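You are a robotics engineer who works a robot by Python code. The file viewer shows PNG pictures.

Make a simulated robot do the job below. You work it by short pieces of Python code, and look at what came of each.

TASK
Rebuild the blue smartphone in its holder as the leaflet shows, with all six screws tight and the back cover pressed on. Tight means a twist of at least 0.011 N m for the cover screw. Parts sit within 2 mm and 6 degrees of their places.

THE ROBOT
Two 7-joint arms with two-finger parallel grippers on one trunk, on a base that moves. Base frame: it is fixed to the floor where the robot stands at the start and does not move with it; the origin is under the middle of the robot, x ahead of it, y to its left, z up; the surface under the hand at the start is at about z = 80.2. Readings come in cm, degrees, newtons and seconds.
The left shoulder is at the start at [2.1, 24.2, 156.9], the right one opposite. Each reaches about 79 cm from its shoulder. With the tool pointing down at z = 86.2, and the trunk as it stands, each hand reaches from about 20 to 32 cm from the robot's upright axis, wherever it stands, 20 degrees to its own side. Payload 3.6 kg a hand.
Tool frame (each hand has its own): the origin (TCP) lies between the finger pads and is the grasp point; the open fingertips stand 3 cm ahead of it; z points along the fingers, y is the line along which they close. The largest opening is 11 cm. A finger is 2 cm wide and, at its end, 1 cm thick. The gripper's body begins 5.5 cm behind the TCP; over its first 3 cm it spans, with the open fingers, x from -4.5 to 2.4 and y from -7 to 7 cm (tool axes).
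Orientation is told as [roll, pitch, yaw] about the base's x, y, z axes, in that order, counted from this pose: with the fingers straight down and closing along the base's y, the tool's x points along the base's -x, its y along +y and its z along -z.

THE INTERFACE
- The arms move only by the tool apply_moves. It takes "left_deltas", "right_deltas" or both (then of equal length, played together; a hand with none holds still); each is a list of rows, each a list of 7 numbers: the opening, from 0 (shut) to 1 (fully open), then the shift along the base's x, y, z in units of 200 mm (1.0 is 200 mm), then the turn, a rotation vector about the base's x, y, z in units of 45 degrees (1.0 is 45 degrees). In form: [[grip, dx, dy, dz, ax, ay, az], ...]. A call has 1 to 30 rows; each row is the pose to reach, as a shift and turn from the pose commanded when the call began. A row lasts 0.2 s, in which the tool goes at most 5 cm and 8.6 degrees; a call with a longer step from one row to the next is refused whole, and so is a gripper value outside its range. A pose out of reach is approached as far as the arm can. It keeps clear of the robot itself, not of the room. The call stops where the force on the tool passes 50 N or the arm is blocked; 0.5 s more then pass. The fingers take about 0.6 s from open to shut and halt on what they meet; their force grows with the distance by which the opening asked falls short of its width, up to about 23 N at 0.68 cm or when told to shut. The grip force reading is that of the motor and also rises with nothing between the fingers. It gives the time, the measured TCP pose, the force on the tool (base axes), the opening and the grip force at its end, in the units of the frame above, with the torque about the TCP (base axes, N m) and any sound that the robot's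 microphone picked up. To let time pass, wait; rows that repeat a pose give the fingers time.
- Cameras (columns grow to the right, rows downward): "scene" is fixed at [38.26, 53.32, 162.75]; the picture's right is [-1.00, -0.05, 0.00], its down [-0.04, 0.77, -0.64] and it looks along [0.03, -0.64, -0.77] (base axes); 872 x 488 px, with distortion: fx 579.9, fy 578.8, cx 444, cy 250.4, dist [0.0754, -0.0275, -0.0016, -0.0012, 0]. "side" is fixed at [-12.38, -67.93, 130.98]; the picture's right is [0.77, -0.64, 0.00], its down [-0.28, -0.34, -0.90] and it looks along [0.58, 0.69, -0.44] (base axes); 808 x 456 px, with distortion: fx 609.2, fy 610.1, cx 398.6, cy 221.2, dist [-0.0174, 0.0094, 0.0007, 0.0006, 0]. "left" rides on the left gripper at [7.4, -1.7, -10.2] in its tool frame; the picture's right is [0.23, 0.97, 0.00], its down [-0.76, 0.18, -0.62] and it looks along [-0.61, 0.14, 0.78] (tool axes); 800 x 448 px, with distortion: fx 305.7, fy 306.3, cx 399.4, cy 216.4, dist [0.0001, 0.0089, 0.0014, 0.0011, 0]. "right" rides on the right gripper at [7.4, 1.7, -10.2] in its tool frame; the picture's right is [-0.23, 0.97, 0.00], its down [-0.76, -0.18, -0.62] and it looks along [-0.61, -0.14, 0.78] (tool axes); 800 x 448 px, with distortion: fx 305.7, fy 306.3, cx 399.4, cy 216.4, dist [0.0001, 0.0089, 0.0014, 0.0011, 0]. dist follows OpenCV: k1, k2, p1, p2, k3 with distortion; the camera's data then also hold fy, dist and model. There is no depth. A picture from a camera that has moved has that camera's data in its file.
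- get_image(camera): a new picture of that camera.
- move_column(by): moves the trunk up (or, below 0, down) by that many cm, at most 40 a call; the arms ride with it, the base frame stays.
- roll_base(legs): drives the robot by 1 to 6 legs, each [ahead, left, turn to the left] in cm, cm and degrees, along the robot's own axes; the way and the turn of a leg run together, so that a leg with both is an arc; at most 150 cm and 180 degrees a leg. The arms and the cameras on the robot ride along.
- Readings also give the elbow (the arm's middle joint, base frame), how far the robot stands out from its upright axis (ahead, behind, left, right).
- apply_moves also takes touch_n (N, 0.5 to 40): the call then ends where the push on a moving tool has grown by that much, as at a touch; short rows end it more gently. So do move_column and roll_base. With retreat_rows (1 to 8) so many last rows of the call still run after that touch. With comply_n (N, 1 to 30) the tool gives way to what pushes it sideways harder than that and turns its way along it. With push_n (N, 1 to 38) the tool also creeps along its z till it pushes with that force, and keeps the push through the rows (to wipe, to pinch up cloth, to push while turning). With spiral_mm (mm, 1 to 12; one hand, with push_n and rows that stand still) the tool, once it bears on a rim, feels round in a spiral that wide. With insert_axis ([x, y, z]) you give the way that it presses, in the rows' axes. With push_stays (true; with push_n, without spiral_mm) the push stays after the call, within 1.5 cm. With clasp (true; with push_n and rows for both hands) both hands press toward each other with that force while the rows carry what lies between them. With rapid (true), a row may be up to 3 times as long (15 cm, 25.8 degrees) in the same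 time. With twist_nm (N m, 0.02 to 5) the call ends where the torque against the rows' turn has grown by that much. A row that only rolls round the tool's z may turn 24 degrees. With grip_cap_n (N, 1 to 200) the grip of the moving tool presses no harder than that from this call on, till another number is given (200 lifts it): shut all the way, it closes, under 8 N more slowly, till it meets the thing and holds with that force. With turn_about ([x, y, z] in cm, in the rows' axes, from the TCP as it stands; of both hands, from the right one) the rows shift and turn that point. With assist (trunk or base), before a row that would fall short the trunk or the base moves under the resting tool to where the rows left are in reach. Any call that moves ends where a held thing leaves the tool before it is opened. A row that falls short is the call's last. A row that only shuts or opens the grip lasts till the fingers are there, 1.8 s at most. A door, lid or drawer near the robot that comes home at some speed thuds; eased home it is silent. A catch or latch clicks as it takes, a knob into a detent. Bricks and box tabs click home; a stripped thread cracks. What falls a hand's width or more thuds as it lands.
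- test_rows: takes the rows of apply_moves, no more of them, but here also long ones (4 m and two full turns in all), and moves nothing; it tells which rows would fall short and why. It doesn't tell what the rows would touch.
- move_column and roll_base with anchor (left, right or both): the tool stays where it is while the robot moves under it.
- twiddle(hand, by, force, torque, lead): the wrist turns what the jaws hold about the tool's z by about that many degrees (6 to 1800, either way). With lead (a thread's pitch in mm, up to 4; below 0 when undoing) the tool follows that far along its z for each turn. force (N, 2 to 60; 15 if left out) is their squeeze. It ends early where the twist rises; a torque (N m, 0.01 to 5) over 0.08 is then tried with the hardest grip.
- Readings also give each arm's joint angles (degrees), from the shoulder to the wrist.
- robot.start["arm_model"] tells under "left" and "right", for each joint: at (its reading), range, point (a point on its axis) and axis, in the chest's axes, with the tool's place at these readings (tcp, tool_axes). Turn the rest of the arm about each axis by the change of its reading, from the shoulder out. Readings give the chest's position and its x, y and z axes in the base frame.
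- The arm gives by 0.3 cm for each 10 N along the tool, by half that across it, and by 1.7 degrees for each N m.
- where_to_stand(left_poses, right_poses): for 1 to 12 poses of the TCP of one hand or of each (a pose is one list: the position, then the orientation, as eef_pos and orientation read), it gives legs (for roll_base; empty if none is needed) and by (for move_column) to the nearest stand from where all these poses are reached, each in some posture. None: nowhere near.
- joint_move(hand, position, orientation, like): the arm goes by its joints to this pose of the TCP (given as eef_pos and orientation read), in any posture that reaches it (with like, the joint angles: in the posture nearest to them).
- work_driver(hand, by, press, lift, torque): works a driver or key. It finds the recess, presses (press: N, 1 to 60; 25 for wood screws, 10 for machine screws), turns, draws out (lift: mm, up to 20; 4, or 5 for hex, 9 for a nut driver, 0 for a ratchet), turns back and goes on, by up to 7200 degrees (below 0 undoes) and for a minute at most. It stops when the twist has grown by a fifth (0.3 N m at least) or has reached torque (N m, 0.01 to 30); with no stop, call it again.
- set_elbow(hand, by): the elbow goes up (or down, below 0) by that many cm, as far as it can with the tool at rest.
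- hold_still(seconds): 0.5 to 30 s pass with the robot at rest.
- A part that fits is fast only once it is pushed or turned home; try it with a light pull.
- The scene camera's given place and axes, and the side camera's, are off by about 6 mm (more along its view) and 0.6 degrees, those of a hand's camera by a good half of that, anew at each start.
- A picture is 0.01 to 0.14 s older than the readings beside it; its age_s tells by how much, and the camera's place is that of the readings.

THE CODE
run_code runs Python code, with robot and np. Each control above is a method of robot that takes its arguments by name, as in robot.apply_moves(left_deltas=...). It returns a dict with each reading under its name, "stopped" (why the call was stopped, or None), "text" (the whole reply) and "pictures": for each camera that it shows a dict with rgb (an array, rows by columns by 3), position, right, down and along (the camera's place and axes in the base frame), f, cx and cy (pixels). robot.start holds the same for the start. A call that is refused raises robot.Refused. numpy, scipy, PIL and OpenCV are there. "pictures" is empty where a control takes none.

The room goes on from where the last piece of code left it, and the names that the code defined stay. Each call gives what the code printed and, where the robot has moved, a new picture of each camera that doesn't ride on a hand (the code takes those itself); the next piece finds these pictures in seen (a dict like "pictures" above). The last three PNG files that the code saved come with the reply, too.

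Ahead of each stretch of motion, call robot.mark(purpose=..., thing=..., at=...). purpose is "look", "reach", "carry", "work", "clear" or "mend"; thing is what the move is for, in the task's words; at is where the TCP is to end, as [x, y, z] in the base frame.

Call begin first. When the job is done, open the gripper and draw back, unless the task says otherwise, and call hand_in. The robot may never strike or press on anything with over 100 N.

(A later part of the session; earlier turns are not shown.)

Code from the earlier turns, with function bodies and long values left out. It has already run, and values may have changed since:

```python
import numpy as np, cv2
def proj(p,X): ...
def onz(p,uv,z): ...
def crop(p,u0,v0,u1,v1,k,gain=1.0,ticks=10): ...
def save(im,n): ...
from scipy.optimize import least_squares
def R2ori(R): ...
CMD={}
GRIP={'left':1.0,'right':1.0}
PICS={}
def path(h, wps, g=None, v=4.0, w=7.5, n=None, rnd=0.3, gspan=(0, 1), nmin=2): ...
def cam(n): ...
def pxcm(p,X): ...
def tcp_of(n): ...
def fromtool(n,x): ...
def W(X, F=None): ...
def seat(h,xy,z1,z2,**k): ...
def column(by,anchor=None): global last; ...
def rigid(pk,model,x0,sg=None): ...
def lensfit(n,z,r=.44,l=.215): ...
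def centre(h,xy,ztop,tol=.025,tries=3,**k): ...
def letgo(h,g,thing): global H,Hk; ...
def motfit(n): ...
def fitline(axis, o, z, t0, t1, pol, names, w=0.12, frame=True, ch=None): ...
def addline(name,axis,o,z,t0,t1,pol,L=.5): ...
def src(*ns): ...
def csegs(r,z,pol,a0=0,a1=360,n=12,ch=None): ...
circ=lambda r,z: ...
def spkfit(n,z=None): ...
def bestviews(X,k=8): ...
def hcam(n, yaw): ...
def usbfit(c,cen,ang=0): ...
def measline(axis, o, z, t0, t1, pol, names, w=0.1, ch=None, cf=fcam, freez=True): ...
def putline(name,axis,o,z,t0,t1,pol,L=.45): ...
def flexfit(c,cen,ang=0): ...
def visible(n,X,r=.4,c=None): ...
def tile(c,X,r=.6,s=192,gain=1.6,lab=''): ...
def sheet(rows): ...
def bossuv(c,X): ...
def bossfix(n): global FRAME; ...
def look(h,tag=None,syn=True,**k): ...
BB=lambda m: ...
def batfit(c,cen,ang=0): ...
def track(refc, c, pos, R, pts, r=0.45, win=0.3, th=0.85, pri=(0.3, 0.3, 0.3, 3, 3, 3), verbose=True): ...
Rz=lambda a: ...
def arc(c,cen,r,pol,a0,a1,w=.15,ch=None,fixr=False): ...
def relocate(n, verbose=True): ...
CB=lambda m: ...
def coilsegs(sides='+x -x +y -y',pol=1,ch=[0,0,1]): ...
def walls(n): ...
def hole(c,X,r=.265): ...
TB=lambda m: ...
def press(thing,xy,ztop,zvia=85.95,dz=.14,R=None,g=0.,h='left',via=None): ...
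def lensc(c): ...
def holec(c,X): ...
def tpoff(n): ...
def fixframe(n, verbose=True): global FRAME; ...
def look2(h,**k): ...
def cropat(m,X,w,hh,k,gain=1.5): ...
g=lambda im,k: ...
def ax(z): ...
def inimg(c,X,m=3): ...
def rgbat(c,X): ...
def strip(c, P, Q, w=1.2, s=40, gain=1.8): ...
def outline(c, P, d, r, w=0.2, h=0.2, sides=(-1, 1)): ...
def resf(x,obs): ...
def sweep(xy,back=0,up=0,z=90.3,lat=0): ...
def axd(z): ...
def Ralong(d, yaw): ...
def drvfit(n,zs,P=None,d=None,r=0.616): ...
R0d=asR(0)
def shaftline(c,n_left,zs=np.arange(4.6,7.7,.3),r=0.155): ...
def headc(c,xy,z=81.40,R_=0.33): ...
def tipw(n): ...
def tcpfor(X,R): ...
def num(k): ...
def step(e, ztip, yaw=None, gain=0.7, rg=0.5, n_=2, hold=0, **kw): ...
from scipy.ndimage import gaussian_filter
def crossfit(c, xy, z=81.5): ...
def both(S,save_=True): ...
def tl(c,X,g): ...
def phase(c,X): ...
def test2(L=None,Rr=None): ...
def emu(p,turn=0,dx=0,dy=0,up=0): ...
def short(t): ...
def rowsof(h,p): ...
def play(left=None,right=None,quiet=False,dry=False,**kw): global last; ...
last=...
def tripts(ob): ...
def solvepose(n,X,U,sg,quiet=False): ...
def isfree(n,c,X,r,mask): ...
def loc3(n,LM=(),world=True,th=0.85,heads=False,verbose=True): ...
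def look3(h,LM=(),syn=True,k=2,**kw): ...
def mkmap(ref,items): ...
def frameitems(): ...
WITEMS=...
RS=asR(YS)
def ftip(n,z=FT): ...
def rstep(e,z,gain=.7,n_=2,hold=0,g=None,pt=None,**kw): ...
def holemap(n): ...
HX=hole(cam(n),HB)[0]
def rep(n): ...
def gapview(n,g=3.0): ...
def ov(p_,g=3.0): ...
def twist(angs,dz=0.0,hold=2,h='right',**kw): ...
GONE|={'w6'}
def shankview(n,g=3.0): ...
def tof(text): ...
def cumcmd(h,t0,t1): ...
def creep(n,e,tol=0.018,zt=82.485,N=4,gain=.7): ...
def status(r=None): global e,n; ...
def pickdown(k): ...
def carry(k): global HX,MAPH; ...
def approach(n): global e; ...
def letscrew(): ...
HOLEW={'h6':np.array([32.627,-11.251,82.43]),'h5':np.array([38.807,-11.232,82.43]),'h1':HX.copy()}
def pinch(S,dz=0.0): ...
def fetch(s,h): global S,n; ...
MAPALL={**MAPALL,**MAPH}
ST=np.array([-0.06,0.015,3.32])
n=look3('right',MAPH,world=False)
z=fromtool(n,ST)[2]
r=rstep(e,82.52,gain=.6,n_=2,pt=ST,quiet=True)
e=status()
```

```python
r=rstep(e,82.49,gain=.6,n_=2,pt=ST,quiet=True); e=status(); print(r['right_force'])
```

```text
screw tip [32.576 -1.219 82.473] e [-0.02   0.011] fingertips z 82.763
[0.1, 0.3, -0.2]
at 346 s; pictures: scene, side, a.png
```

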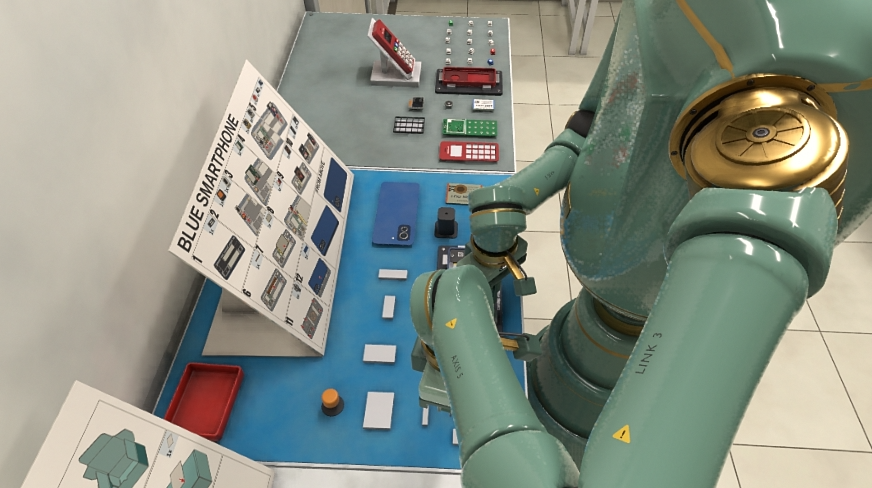

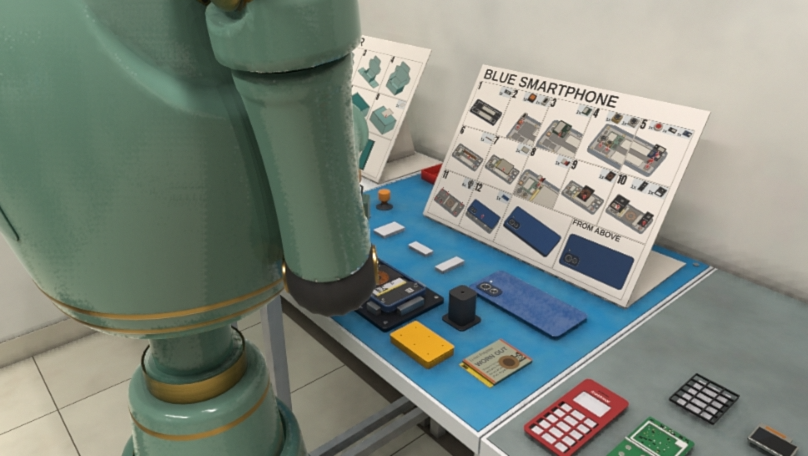

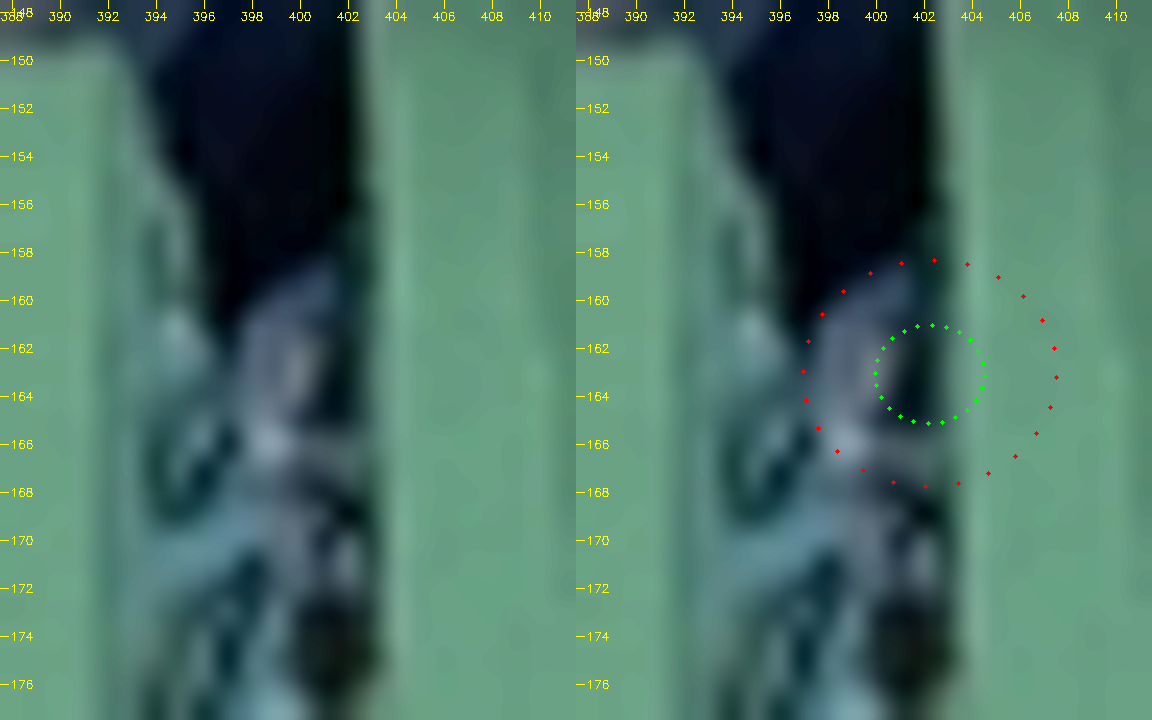

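```python
robot.mark(purpose='work',thing='set the screw into its hole',at=(HX+[0,0,3.2]).round(2).tolist())
r=rstep(e,82.365,gain=.6,n_=2,pt=ST,hold=2,quiet=True); e=status(r)
```

```text
screw tip [32.535 -1.171 82.399] e [ 0.022 -0.037] fingertips z 82.689
     mean F [-0.06, -0.07, 0.37] gap 0.33
at 347 s; pictures: scene, side, a.png
```

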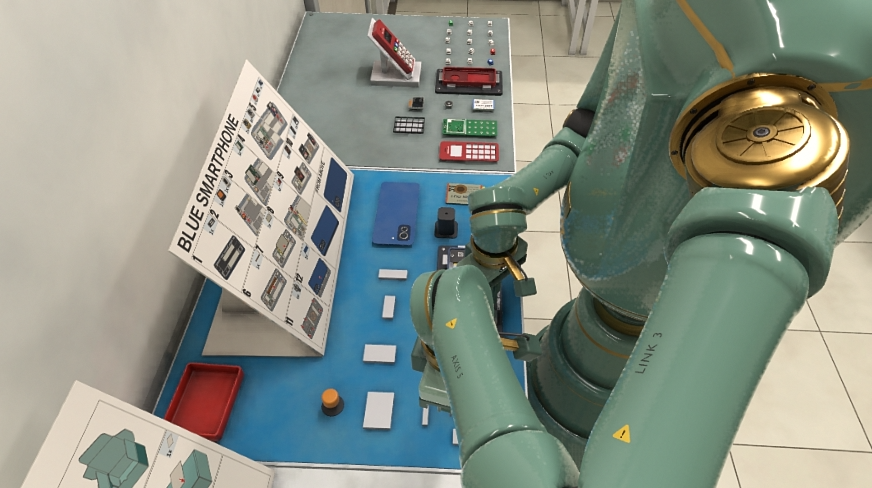

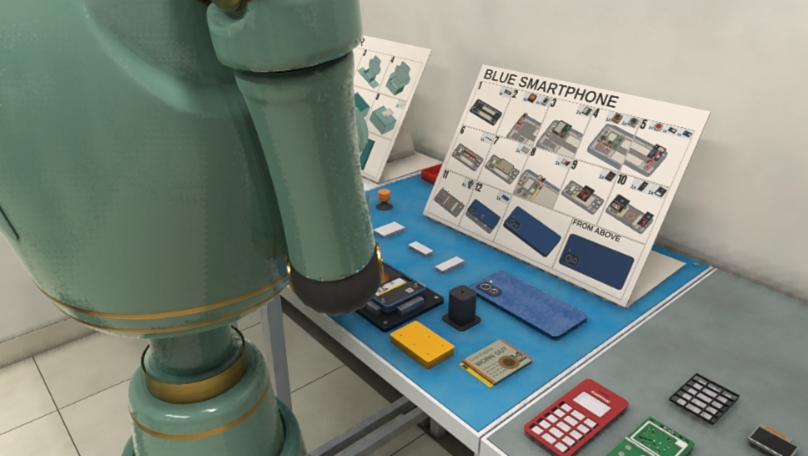

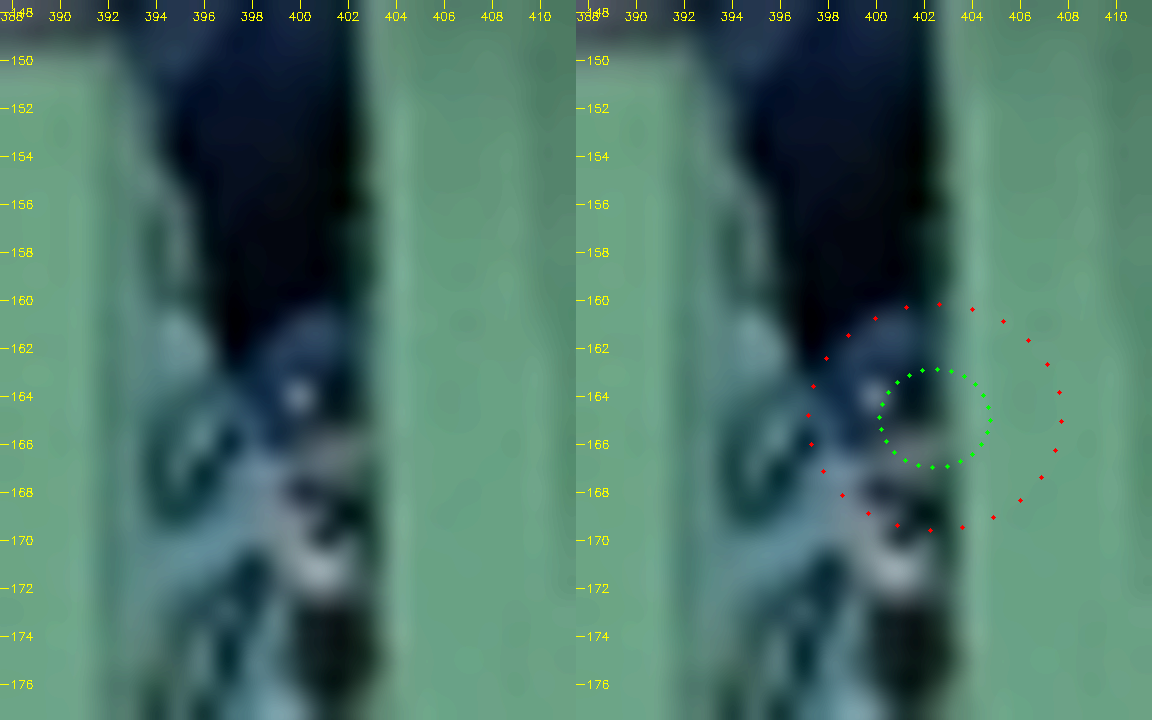

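```python
r=rstep(e,82.36,gain=.3,n_=2,pt=ST,hold=1,quiet=True); e=status(r)
if ftip(n)[2]<82.68 and np.linalg.norm(e[:2])<.06:
    p,R=CMD['right']; robot.mark(purpose='clear',thing='screw',at=p.round(2).tolist())
    r=play(right=[(p,R,0.06)]*3,quiet=True); e=status(r); gapview(n,3.0)
```

```text
screw tip [32.535 -1.17  82.399] e [ 0.021 -0.038] fingertips z 82.689
     mean F None gap 0.33
at 347 s; pictures: scene, side, a.png
```

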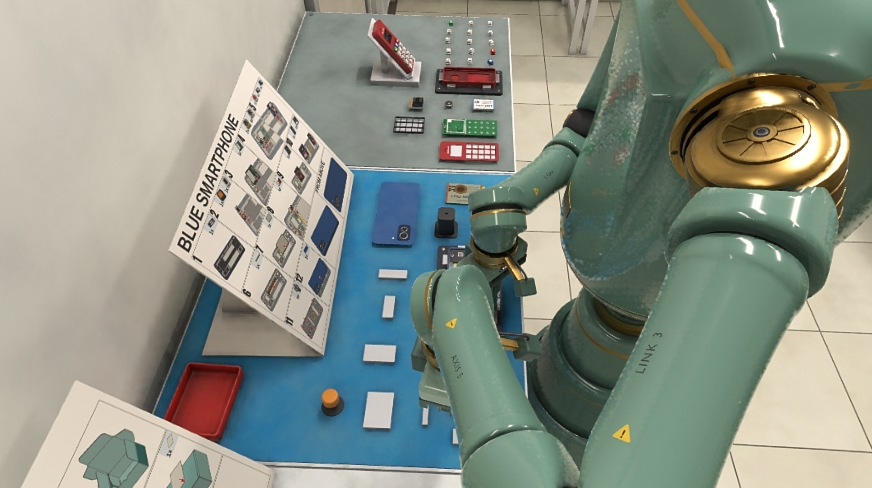

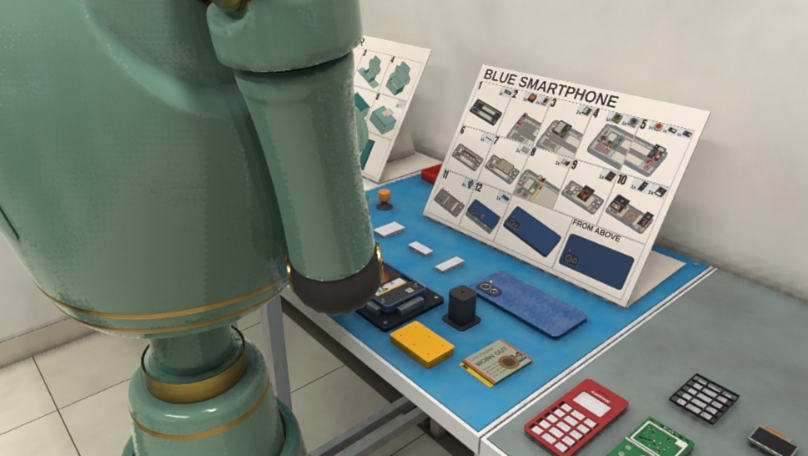

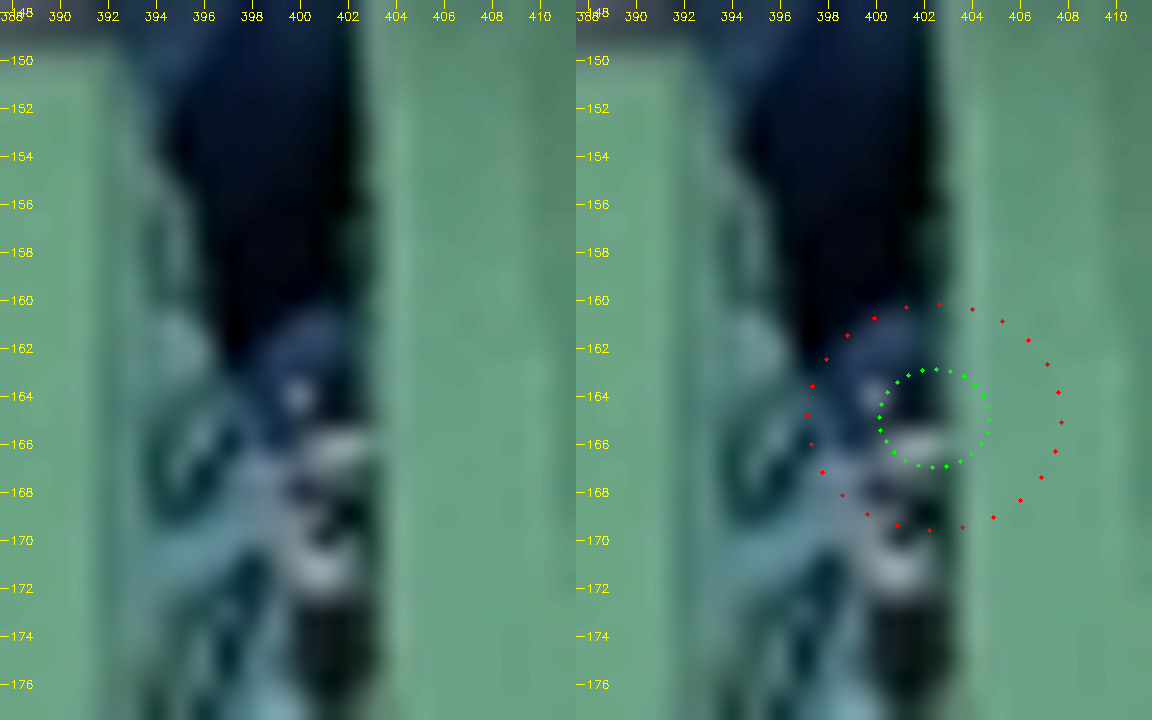

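```python
print(last['right_force'])
r=rstep(e,82.345,gain=.4,n_=2,pt=ST,hold=2,quiet=True); e=status(r)
```

```text
[0.2, -0.3, 1.9]
screw tip [32.536 -1.17  82.399] e [ 0.02  -0.038] fingertips z 82.689
     mean F [-0.76, -0.53, 1.14] gap 0.33
at 348 s; pictures: scene, side, a.png
```

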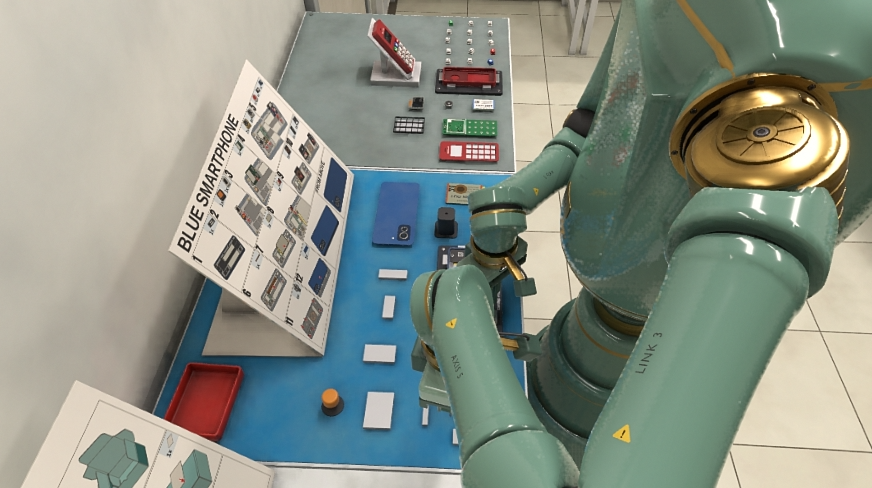

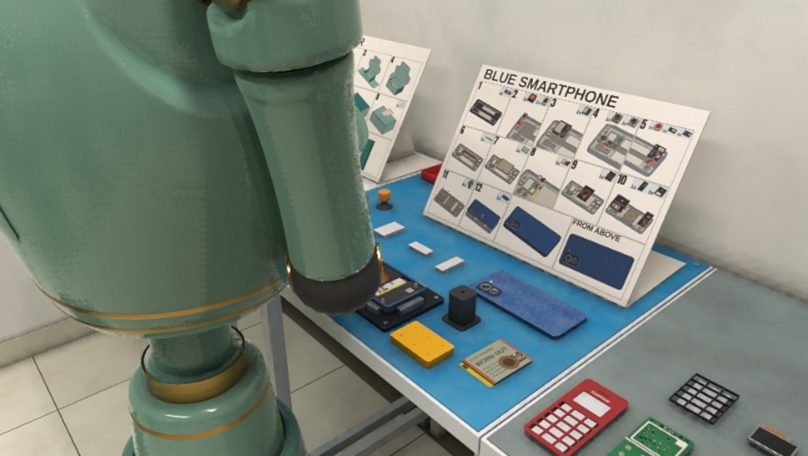

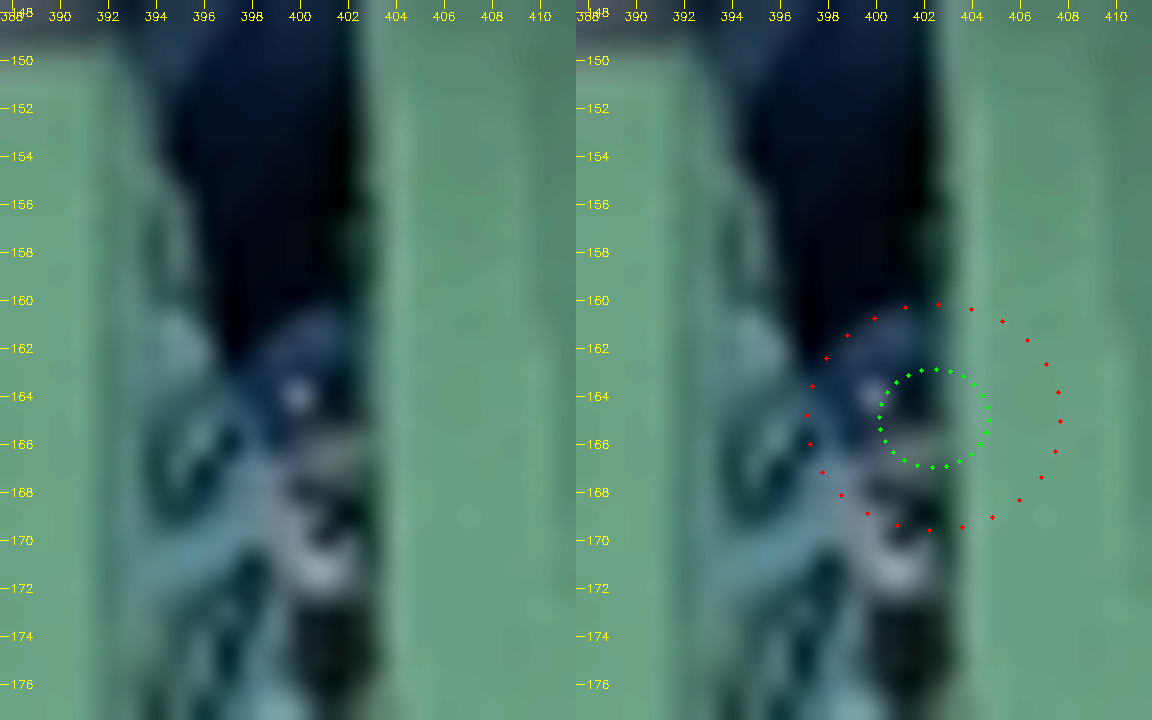

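```python
p,R=CMD['right']; robot.mark(purpose='clear',thing='screw',at=p.round(2).tolist())
r=play(right=[(p,R,0.06)]*3,quiet=True); e=status(r); gapview(n,3.0)
```

```text
screw tip [32.579 -1.128 82.394] e [-0.023 -0.08 ] fingertips z 82.684
     mean F [0.03, 0.15, 2.9] gap 0.67
at 349 s; pictures: scene, side, a.png
```

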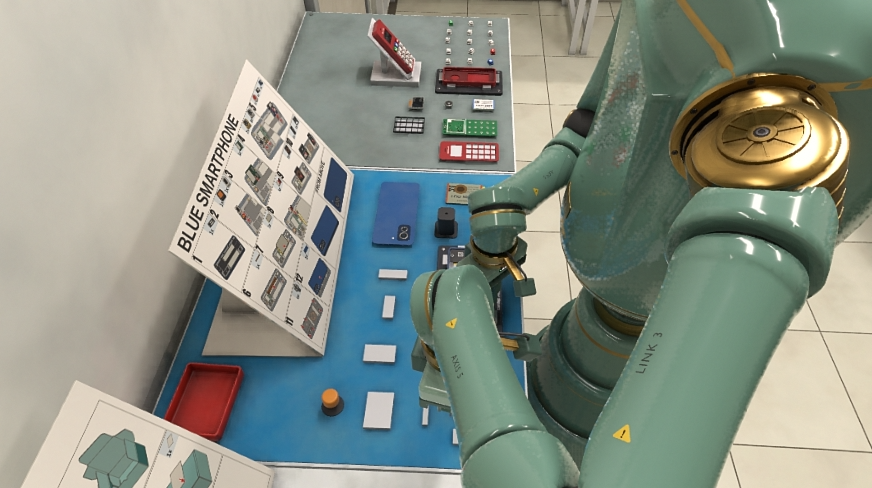

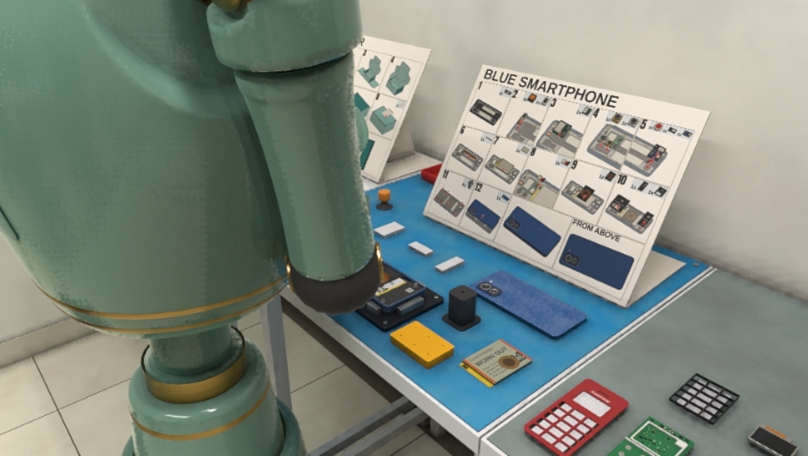

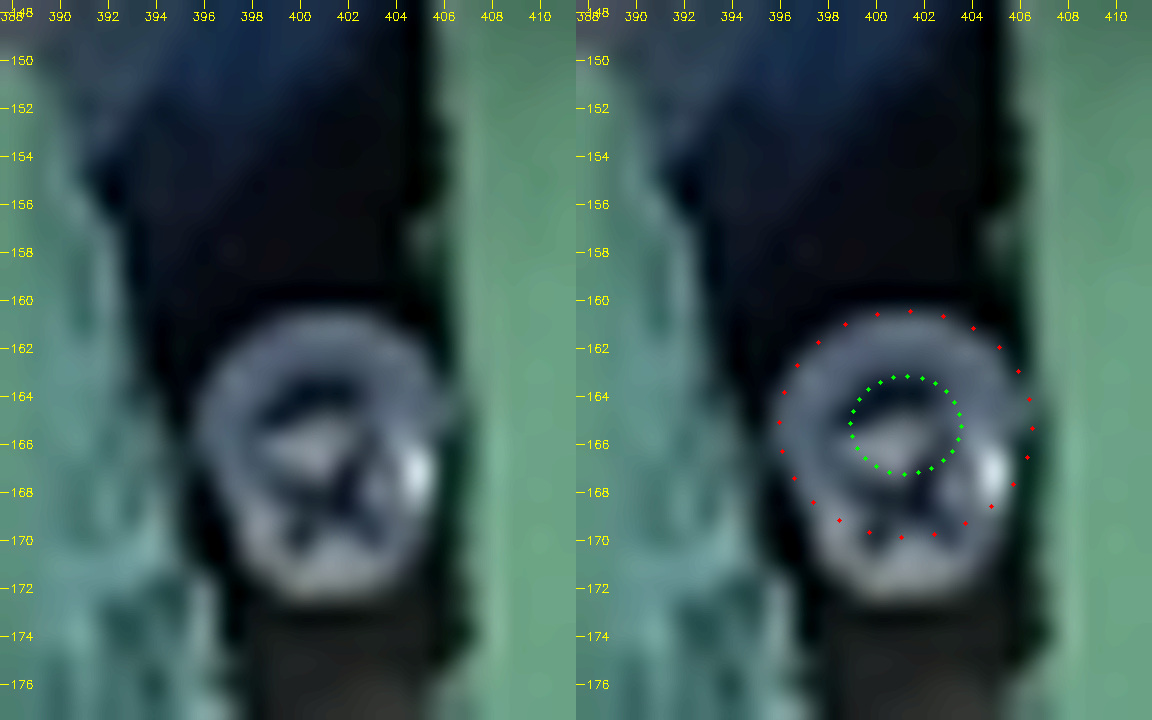

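```python
HOLEW['h4']=HX.copy(); print(HOLEW)
nL=look('left',syn=True)
robot.mark(purpose='carry',thing='screwdriver to the first screw',at=(HOLEW['h1']+[0,0,9.3]).round(2).tolist())
p,R=CMD['right']
pR=path('right',[(p+[0,0,1.5],R),(p+[0,-3,4.5],RS),([33,-35,96.],RS)],g=0.3,v=3.6,gspan=(.3,1))
pL=path('left',[(HOLEW['h1']+[0,2.5,11],R0d),(tcpfor(HOLEW['h1']+[0,0,1.6],R0d),R0d)],v=2.8)
pL=[(CMD['left'][0],CMD['left'][1],0.0)]*6+pL
tx=play(left=pL,right=pR,dry=True); print(len(pL),len(pR),tx)
if tx.startswith('every'):
    r=play(left=pL,right=pR)
    n=look3('left',{},k=8)
    save(np.clip(PICS[n]['rgb']*1.8,0,255).astype(np.uint8),'a.png')
```

```text
{'h6': array([ 32.627, -11.251,  82.43 ]), 'h5': array([ 38.807, -11.232,  82.43 ]), 'h1': array([38.83248384,  2.53927407, 82.43      ]), 'h2': array([32.64204154,  2.52750614, 82.43      ]), 'h3': array([38.7808331 , -1.21800625, 82.43      ]), 'h4': array([32.5565551 , -1.20764875, 82.43      ])}
L_228 TCP [37.966 20.97  95.158] [-0.18, 0.01, -12.92] read [37.95 20.88 95.25] cmd [37.95 20.85 95.26] feat 10+0 med 0.21 max 1.67
16 13 every row is in reach
  left t 352.8 pos [38.9, 2.48, 92.03] ori [0.0, 0.1, 0.0] F [-0.3, 0.0, 0.1] gap 1.26 gF 23.2 q [68, 31, -103, 118, 87, -95, 126]
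  right t 352.8 pos [32.9, -35.16, 95.83] ori [-0.2, -0.4, -45.0] F [-0.2, -1.2, 0.0] gap 3.26 gF 0.0 q [-1, 42, -14, 134, 165, 144, -158]
  >> left joints allow a turn about the tool's z of: [300.0, -40.0]
  >> right joints allow a turn about the tool's z of: [350.0, -10.0]
L_229 TCP [38.858  2.536 92.118] [0.04, 0.08, -0.09] cmd [38.85  2.53 92.15] | 14 marks, med 0.17 max 0.83 (ped4)
at 353 s; pictures: scene, side, a.png
```

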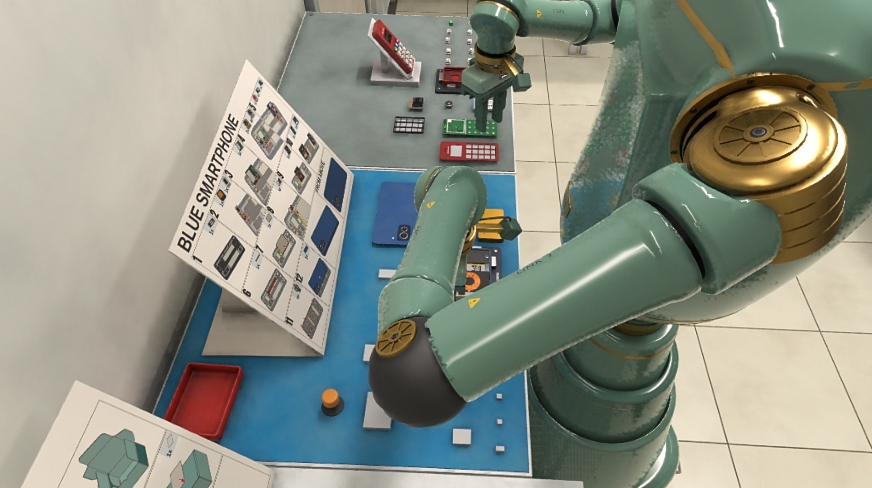

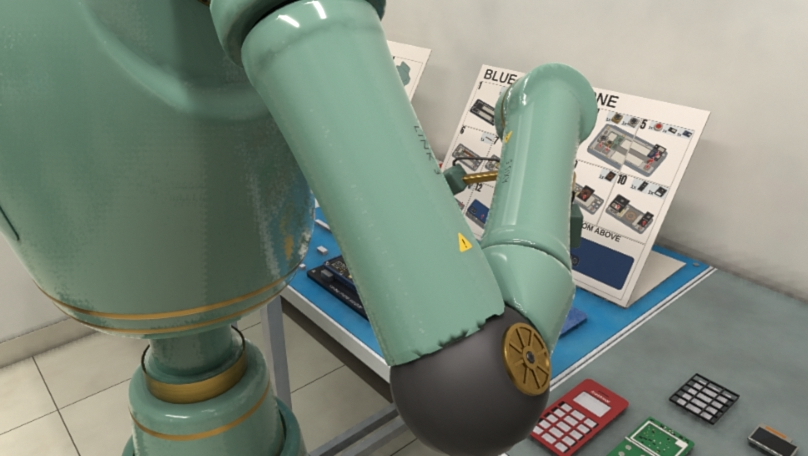

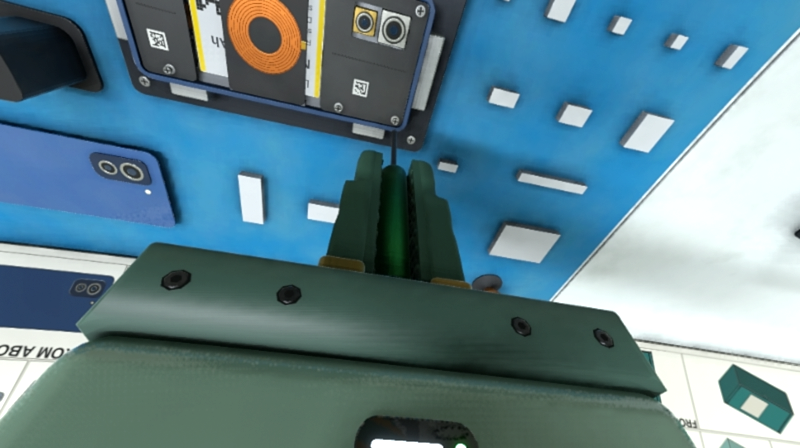

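```python
def lmap(n):
    it=[a for a in WITEMS+frameitems() if a[0] not in GONE and a[0]!='sthole' and not a[0].startswith('s')]
    it+=[('batq',W([34.35,-8.45,82.4]),.6),('baty',W([33.0,-9.35,82.4]),.4),('baty2',W([38.3,-9.35,82.4]),.4),('baty3',W([33.0,-2.65,82.4]),.4),('baty4',W([38.3,-2.65,82.4]),.4)]
    return mkmap(n,it)
def screwfit(c,xy,zh0=82.75,free_z=True):
    # washer ring (r 0.265 on the plate) and head (r 0.19 with a dark cross) fitted together in the picture
    uv0=proj(c,np.r_[xy[:2],82.5]); u0,v0=np.round(uv0).astype(int); w=int(pxcm(c,np.r_[xy[:2],82.5])*.5)+1
    U,V=np.meshgrid(np.arange(u0-w,u0+w+1),np.arange(v0-w,v0+w+1)); I=c['rgb'][V,U].astype(float).mean(-1)
    ss=4; off=(np.arange(ss)+.5)/ss-.5
    UU=(U[0][:,None]+off).ravel(); VV=(V[:,0][:,None]+off).ravel(); UU,VV=np.meshgrid(UU,VV)
    P0=np.array([onz(c,[u0+a,v0+b],82.43) for a,b in((0,0),(1,0),(0,1))]); J=np.array([P0[1]-P0[0],P0[2]-P0[0]])
    G=P0[0]+(UU-u0)[...,None]*J[0]+(VV-v0)[...,None]*J[1]; o=c['position']
    def sm(x): return 1/(1+np.exp(-np.clip(x/.008,-30,30)))
    def layers(x):
        cx,cy,zh,ph,hx,hy=x
        g=G[...,:2]-[cx,cy]; rg=np.linalg.norm(g,axis=-1)
        def at(z): return (o+(G-o)*(z-o[2])/(82.43-o[2]))[...,:2]-[cx+hx,cy+hy]
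        h=at(zh-.02); rh=np.linalg.norm(h,axis=-1); a=h[...,0]*np.cos(ph)+h[...,1]*np.sin(ph); b=-h[...,0]*np.sin(ph)+h[...,1]*np.cos(ph)
        top=sm(.19-rh); cross=top*np.maximum(sm(.04-abs(a)),sm(.04-abs(b)))*sm(.17-rh)
        side=np.maximum(sm(.19-np.linalg.norm(at(max(zh-.14,82.43)),axis=-1)),top)-top
        wash=sm(.265-rg)*(1-top-side)
        out=[]
        for m in(wash,top-cross,cross,side):
            m=m.reshape(U.shape[0],ss,U.shape[1],ss).mean((1,3)); out.append(gaussian_filter(m,BLUR[0]))
        return out
    wgt=(np.linalg.norm(G[...,:2]-np.array(xy[:2]),axis=-1).reshape(U.shape[0],ss,U.shape[1],ss).mean((1,3))<.42)*1.0
    def res(x,ret=False):
        A=np.stack([l.ravel() for l in layers(x)]+[np.ones(I.size)],1)*wgt.ravel()[:,None]; y=(I*wgt).ravel()
        co=np.linalg.lstsq(A,y,rcond=None)[0]; r_=(A@co-y)/max(abs(co[0]),10)*10
        if ret: return co,(A@co).reshape(I.shape),I*wgt
        return np.r_[r_,x[4]/.015,x[5]/.015,(x[2]-zh0)/(.15 if free_z else .002)]
    best=min((least_squares(res,[xy[0],xy[1],zh0,ph,0,0],x_scale=[.05,.05,.1,.3,.02,.02],diff_step=None) for ph in(0,np.pi/4)),key=lambda s:s.cost)
    co,M,Iw=res(best.x,True); x=best.x.copy(); x[3]=(np.degrees(x[3])+45)%90-45
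    return x,best.cost,co,np.hstack([Iw,M])
BLUR=[0.65]
MAPL=lmap(n); print(list(MAPL))
ims=[]
for k in('h1','h3','h2','h5'):
    x,cost,co,im=screwfit(cam(n),HOLEW[k]); print(k,x.round(3),round(cost,1),co.round(0))
    ims.append(cv2.resize(np.clip(im*2.2,0,255).astype(np.uint8),(640,320),interpolation=cv2.INTER_CUBIC))
save(np.vstack([np.hstack(ims[:2]),np.hstack(ims[2:])]),'a.png')
print(tipw(n))
save(crop(PICS[n],380,108,410,148,20,2.2,5),'b.png')
```

```text
['mhs1', 'mhs2', 'mflash', 'mlens', 'mped2', 'mped3', 'mped4', 'mc1', 'mc2', 'mc3', 'mc4', 'mc5', 'mc6', 'mc7', 'mped5', 'mped2n', 'mped3n', 'mped8', 'qrT', 'qrB', 'coilc', 'ln1', 'ln2', 'tab', 'baty2', 'baty4']
h1 [38.717  2.539 82.793  1.789 -0.009  0.024] 31.8 [ 77.  88. -12. -47.  28.]
h3 [38.707 -1.202 82.769  0.822  0.005  0.026] 32.1 [ 85.  82. -25. -90.  35.]
h2 [32.538  2.571 82.795  9.249 -0.013 -0.007] 38.5 [ 87.  56. -12.  24.  37.]
h5 [ 38.699 -11.209  82.789   6.083   0.015   0.029] 165.6 [ 62.  91. -12. -38.  31.]
[38.82635047  2.55030285 83.99840692]
at 353 s; pictures: a.png, b.png
```

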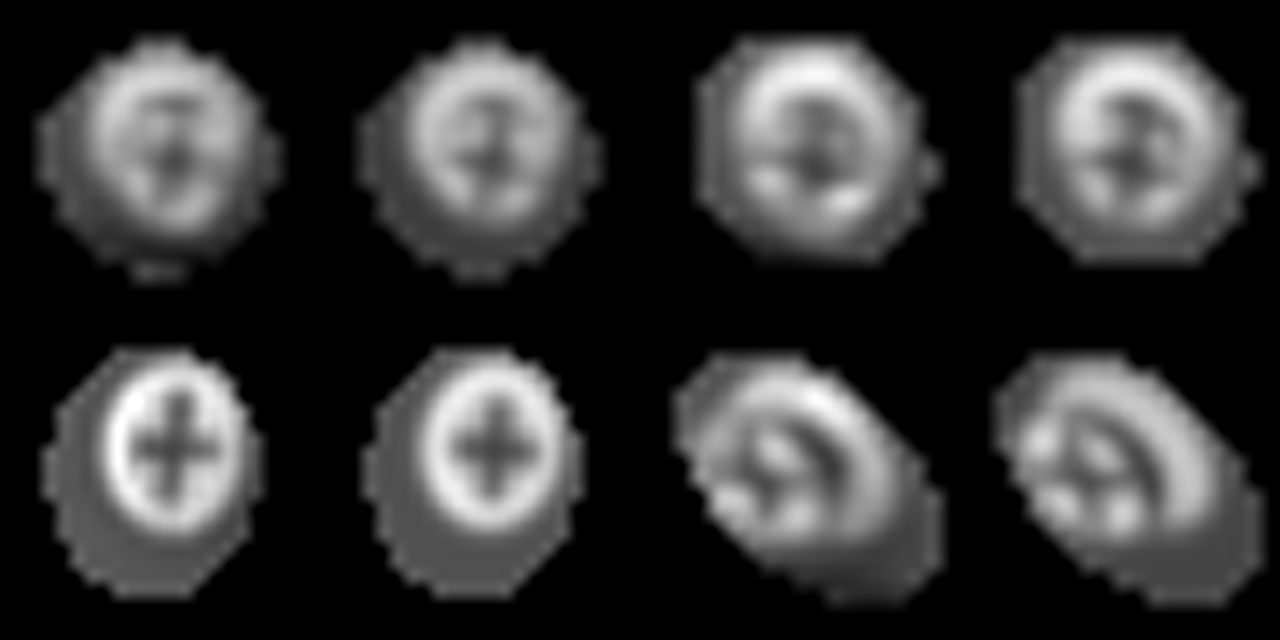

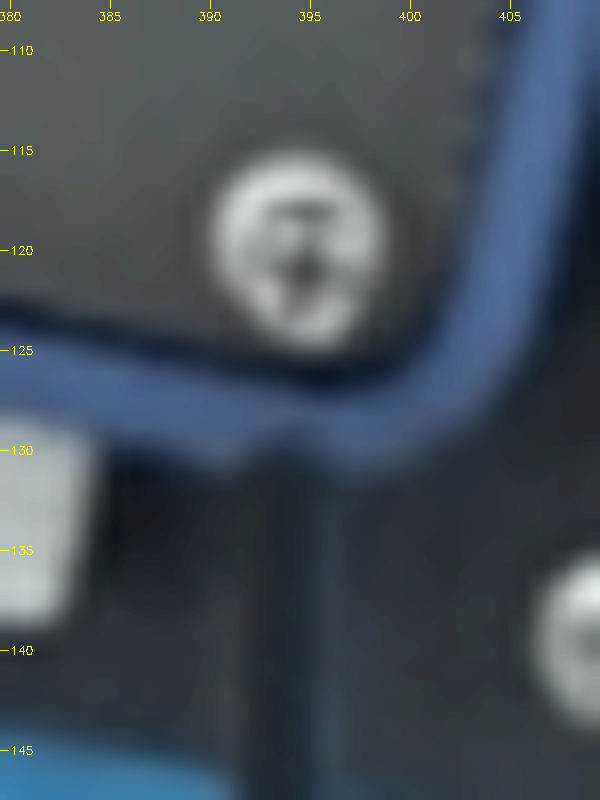

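```python
x,_,_,_=screwfit(cam(n),HOLEW['h1']); SC=np.array([x[0]+x[4],x[1]+x[5],82.78])
robot.mark(purpose='reach',thing='corner screw, with the bit',at=(SC+[0,0,7.95]).round(2).tolist())
def lstatus(r=None,k=4):
    global n,e
    n=look3('left',MAPL,world=False,verbose=False,k=k); t=tipw(n); e=SC[:2]-t[:2]
    print('tip',t.round(3),'e',e.round(3),'ori',np.round(R2ori(tcp_of(n)[1]),2),'' if r is None else (r.get('left_mean force'),r['left_force'],r['left_ft_torque']))
    save(crop(PICS[n],380,114,410,146,20,2.5,5),'a.png')
r=step(SC[:2]-tipw(n)[:2],83.0,gain=.85,rg=0,n_=3); lstatus(r)
```

```text
left t 353.7 pos [38.82, 2.32, 91.14] ori [0.0, 0.1, -0.1] F [0.5, -0.4, -0.6] gap 1.26 gF 23.2 q [67, 30, -103, 117, 85, -94, 126]
  >> left joints allow a turn about the tool's z of: [300.0, -40.0]
tip [38.783  2.503 82.988] e [-0.074  0.059] ori [ 0.09  0.11 -0.18] (None, [0.5, -0.4, -0.6], [-0.02, -0.01, 0.03])
at 354 s; pictures: scene, side, a.png
```

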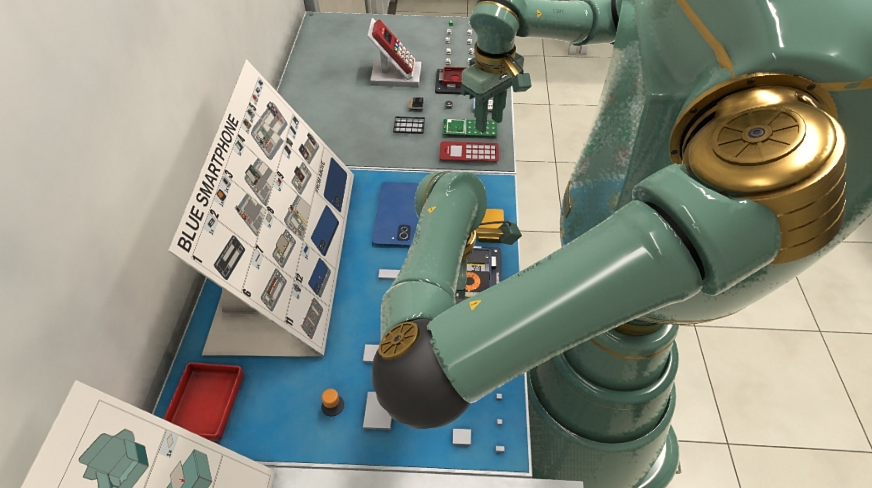

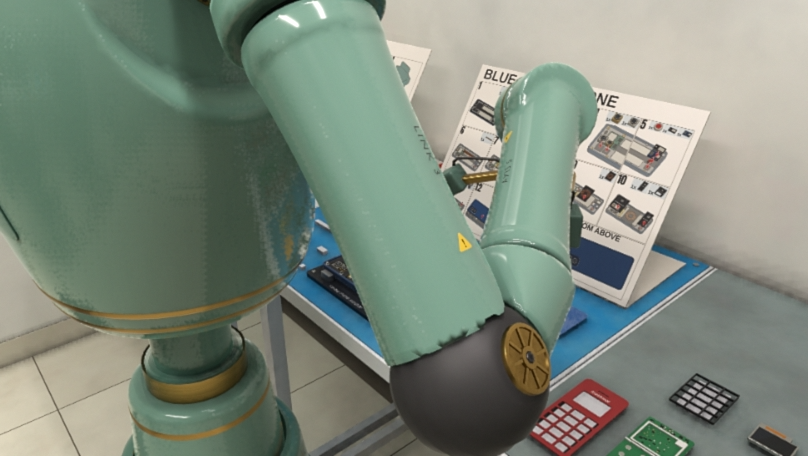

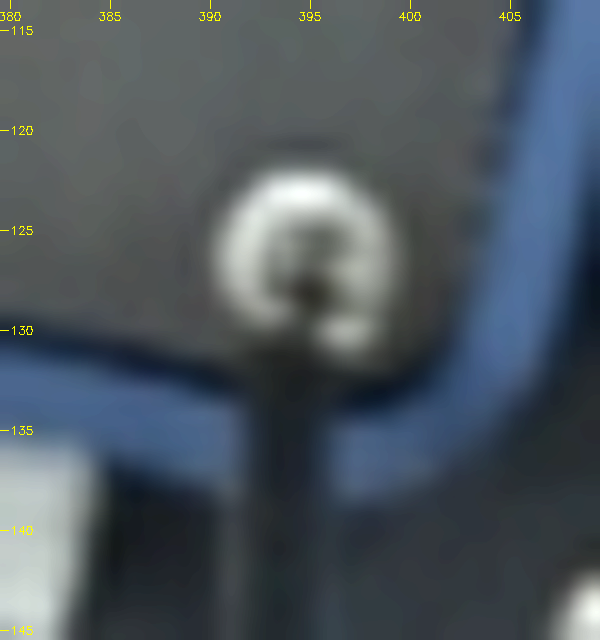

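```python
r=step(e,82.88,gain=.75,rg=0,n_=2,quiet=True); lstatus(r)
```

```text
tip [38.68   2.576 82.853] e [ 0.028 -0.014] ori [ 0.04  0.12 -0.13] (None, [0.3, -0.4, -0.2], [0.03, -0.03, 0.01])
at 354 s; pictures: scene, side, a.png
```

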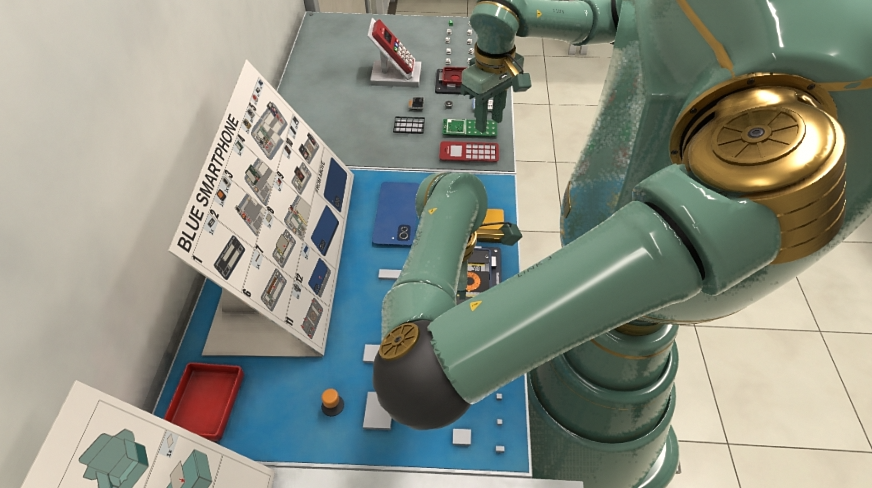

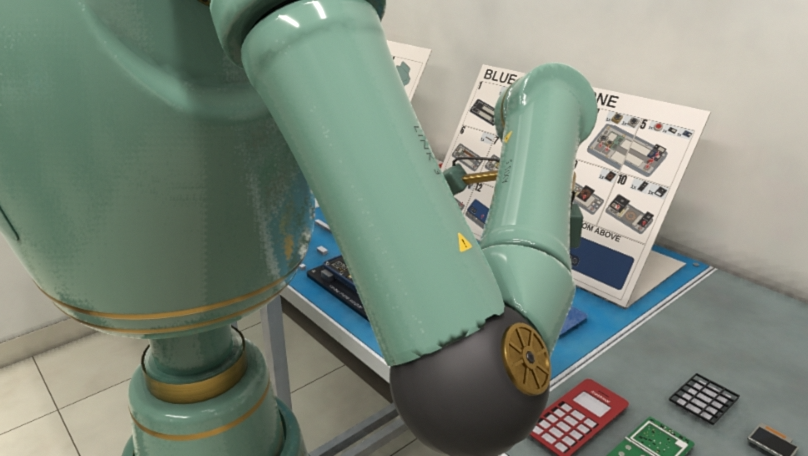

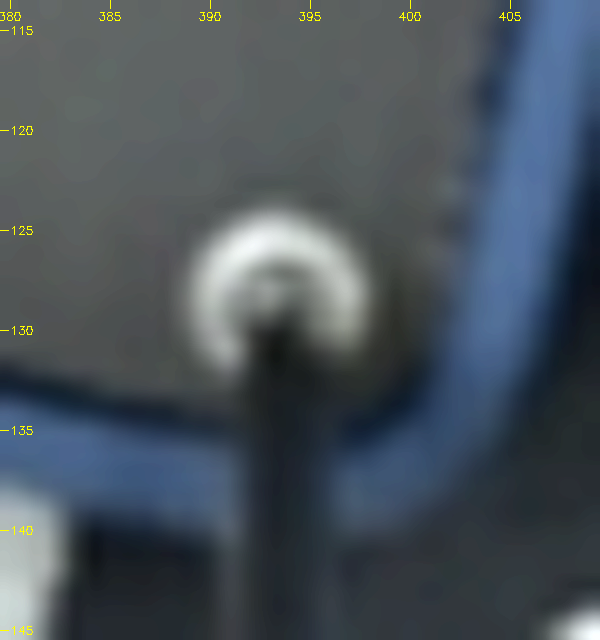

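```python
robot.mark(purpose='work',thing='drive the corner screw',at=(SC+[0,0,7.75]).round(2).tolist())
r=step(e,82.48,gain=.5,rg=0,n_=3,hold=2,quiet=True); lstatus(r)
```

```text
tip [38.708  2.554 82.551] e [0.001 0.008] ori [ 0.05  0.09 -0.12] ([-0.04, -0.13, 2.25], [0.7, 0.8, 2.4], [0.0, -0.01, 0.0])
at 355 s; pictures: scene, side, a.png
```

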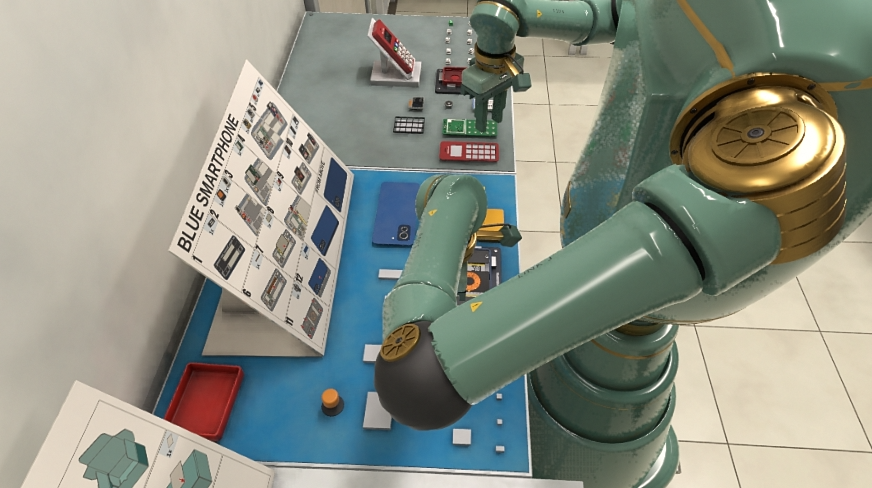

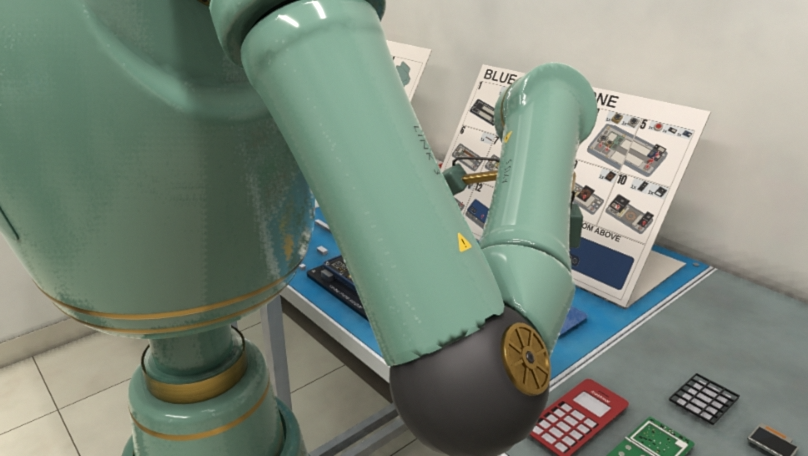

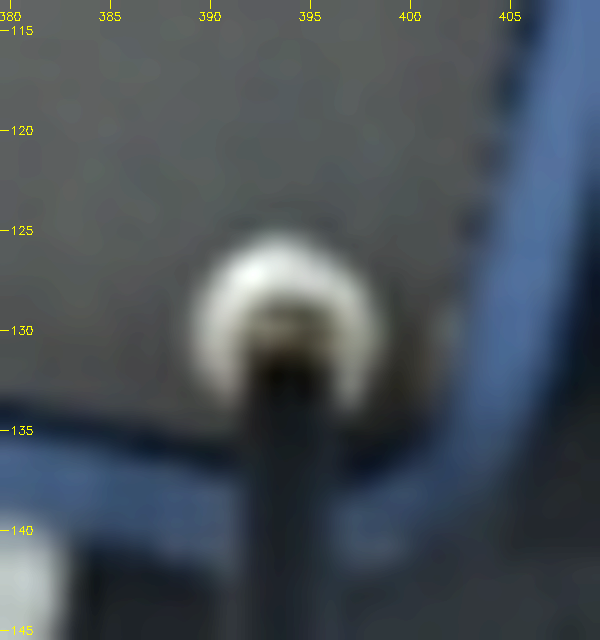

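```python
def rollrows(total,stepdeg=18,h='left'):
    p,R=CMD[h]; N=int(np.ceil(total/stepdeg))+2
    w=np.ones(N); w[0]=w[-1]=.3; w[1]=w[-2]=.7; a=np.cumsum(w)/w.sum()*total
    return [(p,Rz(-x)@R,GRIP[h]) for x in a]
rows=rollrows(270); print(play(left=rows,dry=True))
r=play(left=rows,push_n=4,twist_nm=0.02)
print(r['stopped']); print(r['text'][:1200])
n=look3('left',MAPL,world=True,k=4); t=tipw(n); print(t,SC)
save(crop(PICS[n],380,114,410,146,20,2.5,5),'a.png')
```

```text
every row is in reach
  left t 359.2 pos [38.8, 2.49, 90.55] ori [0.1, -0.1, 90.2] F [0.0, 0.2, 3.2] gap 1.26 gF 23.0 q [76, 27, -114, 116, 84, -83, -143]
  >> left joints allow a turn about the tool's z of: [30.0, -310.0]
None
time_s: 359.2
left_eef_pos: [38.8, 2.49, 90.55]
left_orientation: [0.1, -0.1, 90.2]
left_force: [0.0, 0.2, 3.2]
left_ft_torque: [0.07, 0.03, -0.01]
left_finger_gap: 1.26
left_grip_force: 23.0
left_joint angles: [75.9, 27.4, -113.9, 116.2, 84.1, -83.0, -143.3]
left_elbow: [42.47, 28.91, 120.98]
right_eef_pos: [32.88, -35.17, 95.8]
right_orientation: [-0.2, -0.4, -45.0]
right_force: [-1.0, -0.7, -0.7]
right_ft_torque: [0.03, 0.03, -0.01]
right_finger_gap: 3.26
right_grip_force: 0.1
right_joint angles: [-1.0, 41.8, -13.9, 134.3, 165.0, 143.5, -157.5]
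right_elbow: [8.77, -48.99, 106.73]
left joints allow a turn about the tool's z of: [30.0, -310.0]
trunk travel left (down, up): [-42.2, 34.1]
robot x, y, heading: [7.6, -4.5, -4.9]
stands out: [38.6, 30.7, 43.0, 52.0]
chest position: [9.81, -4.57, 130.93]
chest axes: [[0.9942, -0.0889, -0.0606], [0.0891, 0.996, 0.0001], [0.0604, -0.0055, 0.9982]]
L_233 TCP [38.764  2.522 90.684] [0.09, -0.15, 90.18] cmd [38.8   2.49 90.55] | 17 marks, med 0.43 max 1.02 (hs1)
[38.74356419  2.52281648 82.56426516] [38.70845012  2.56225319 82.78      ]
at 359 s; pictures: scene, side, a.png
```

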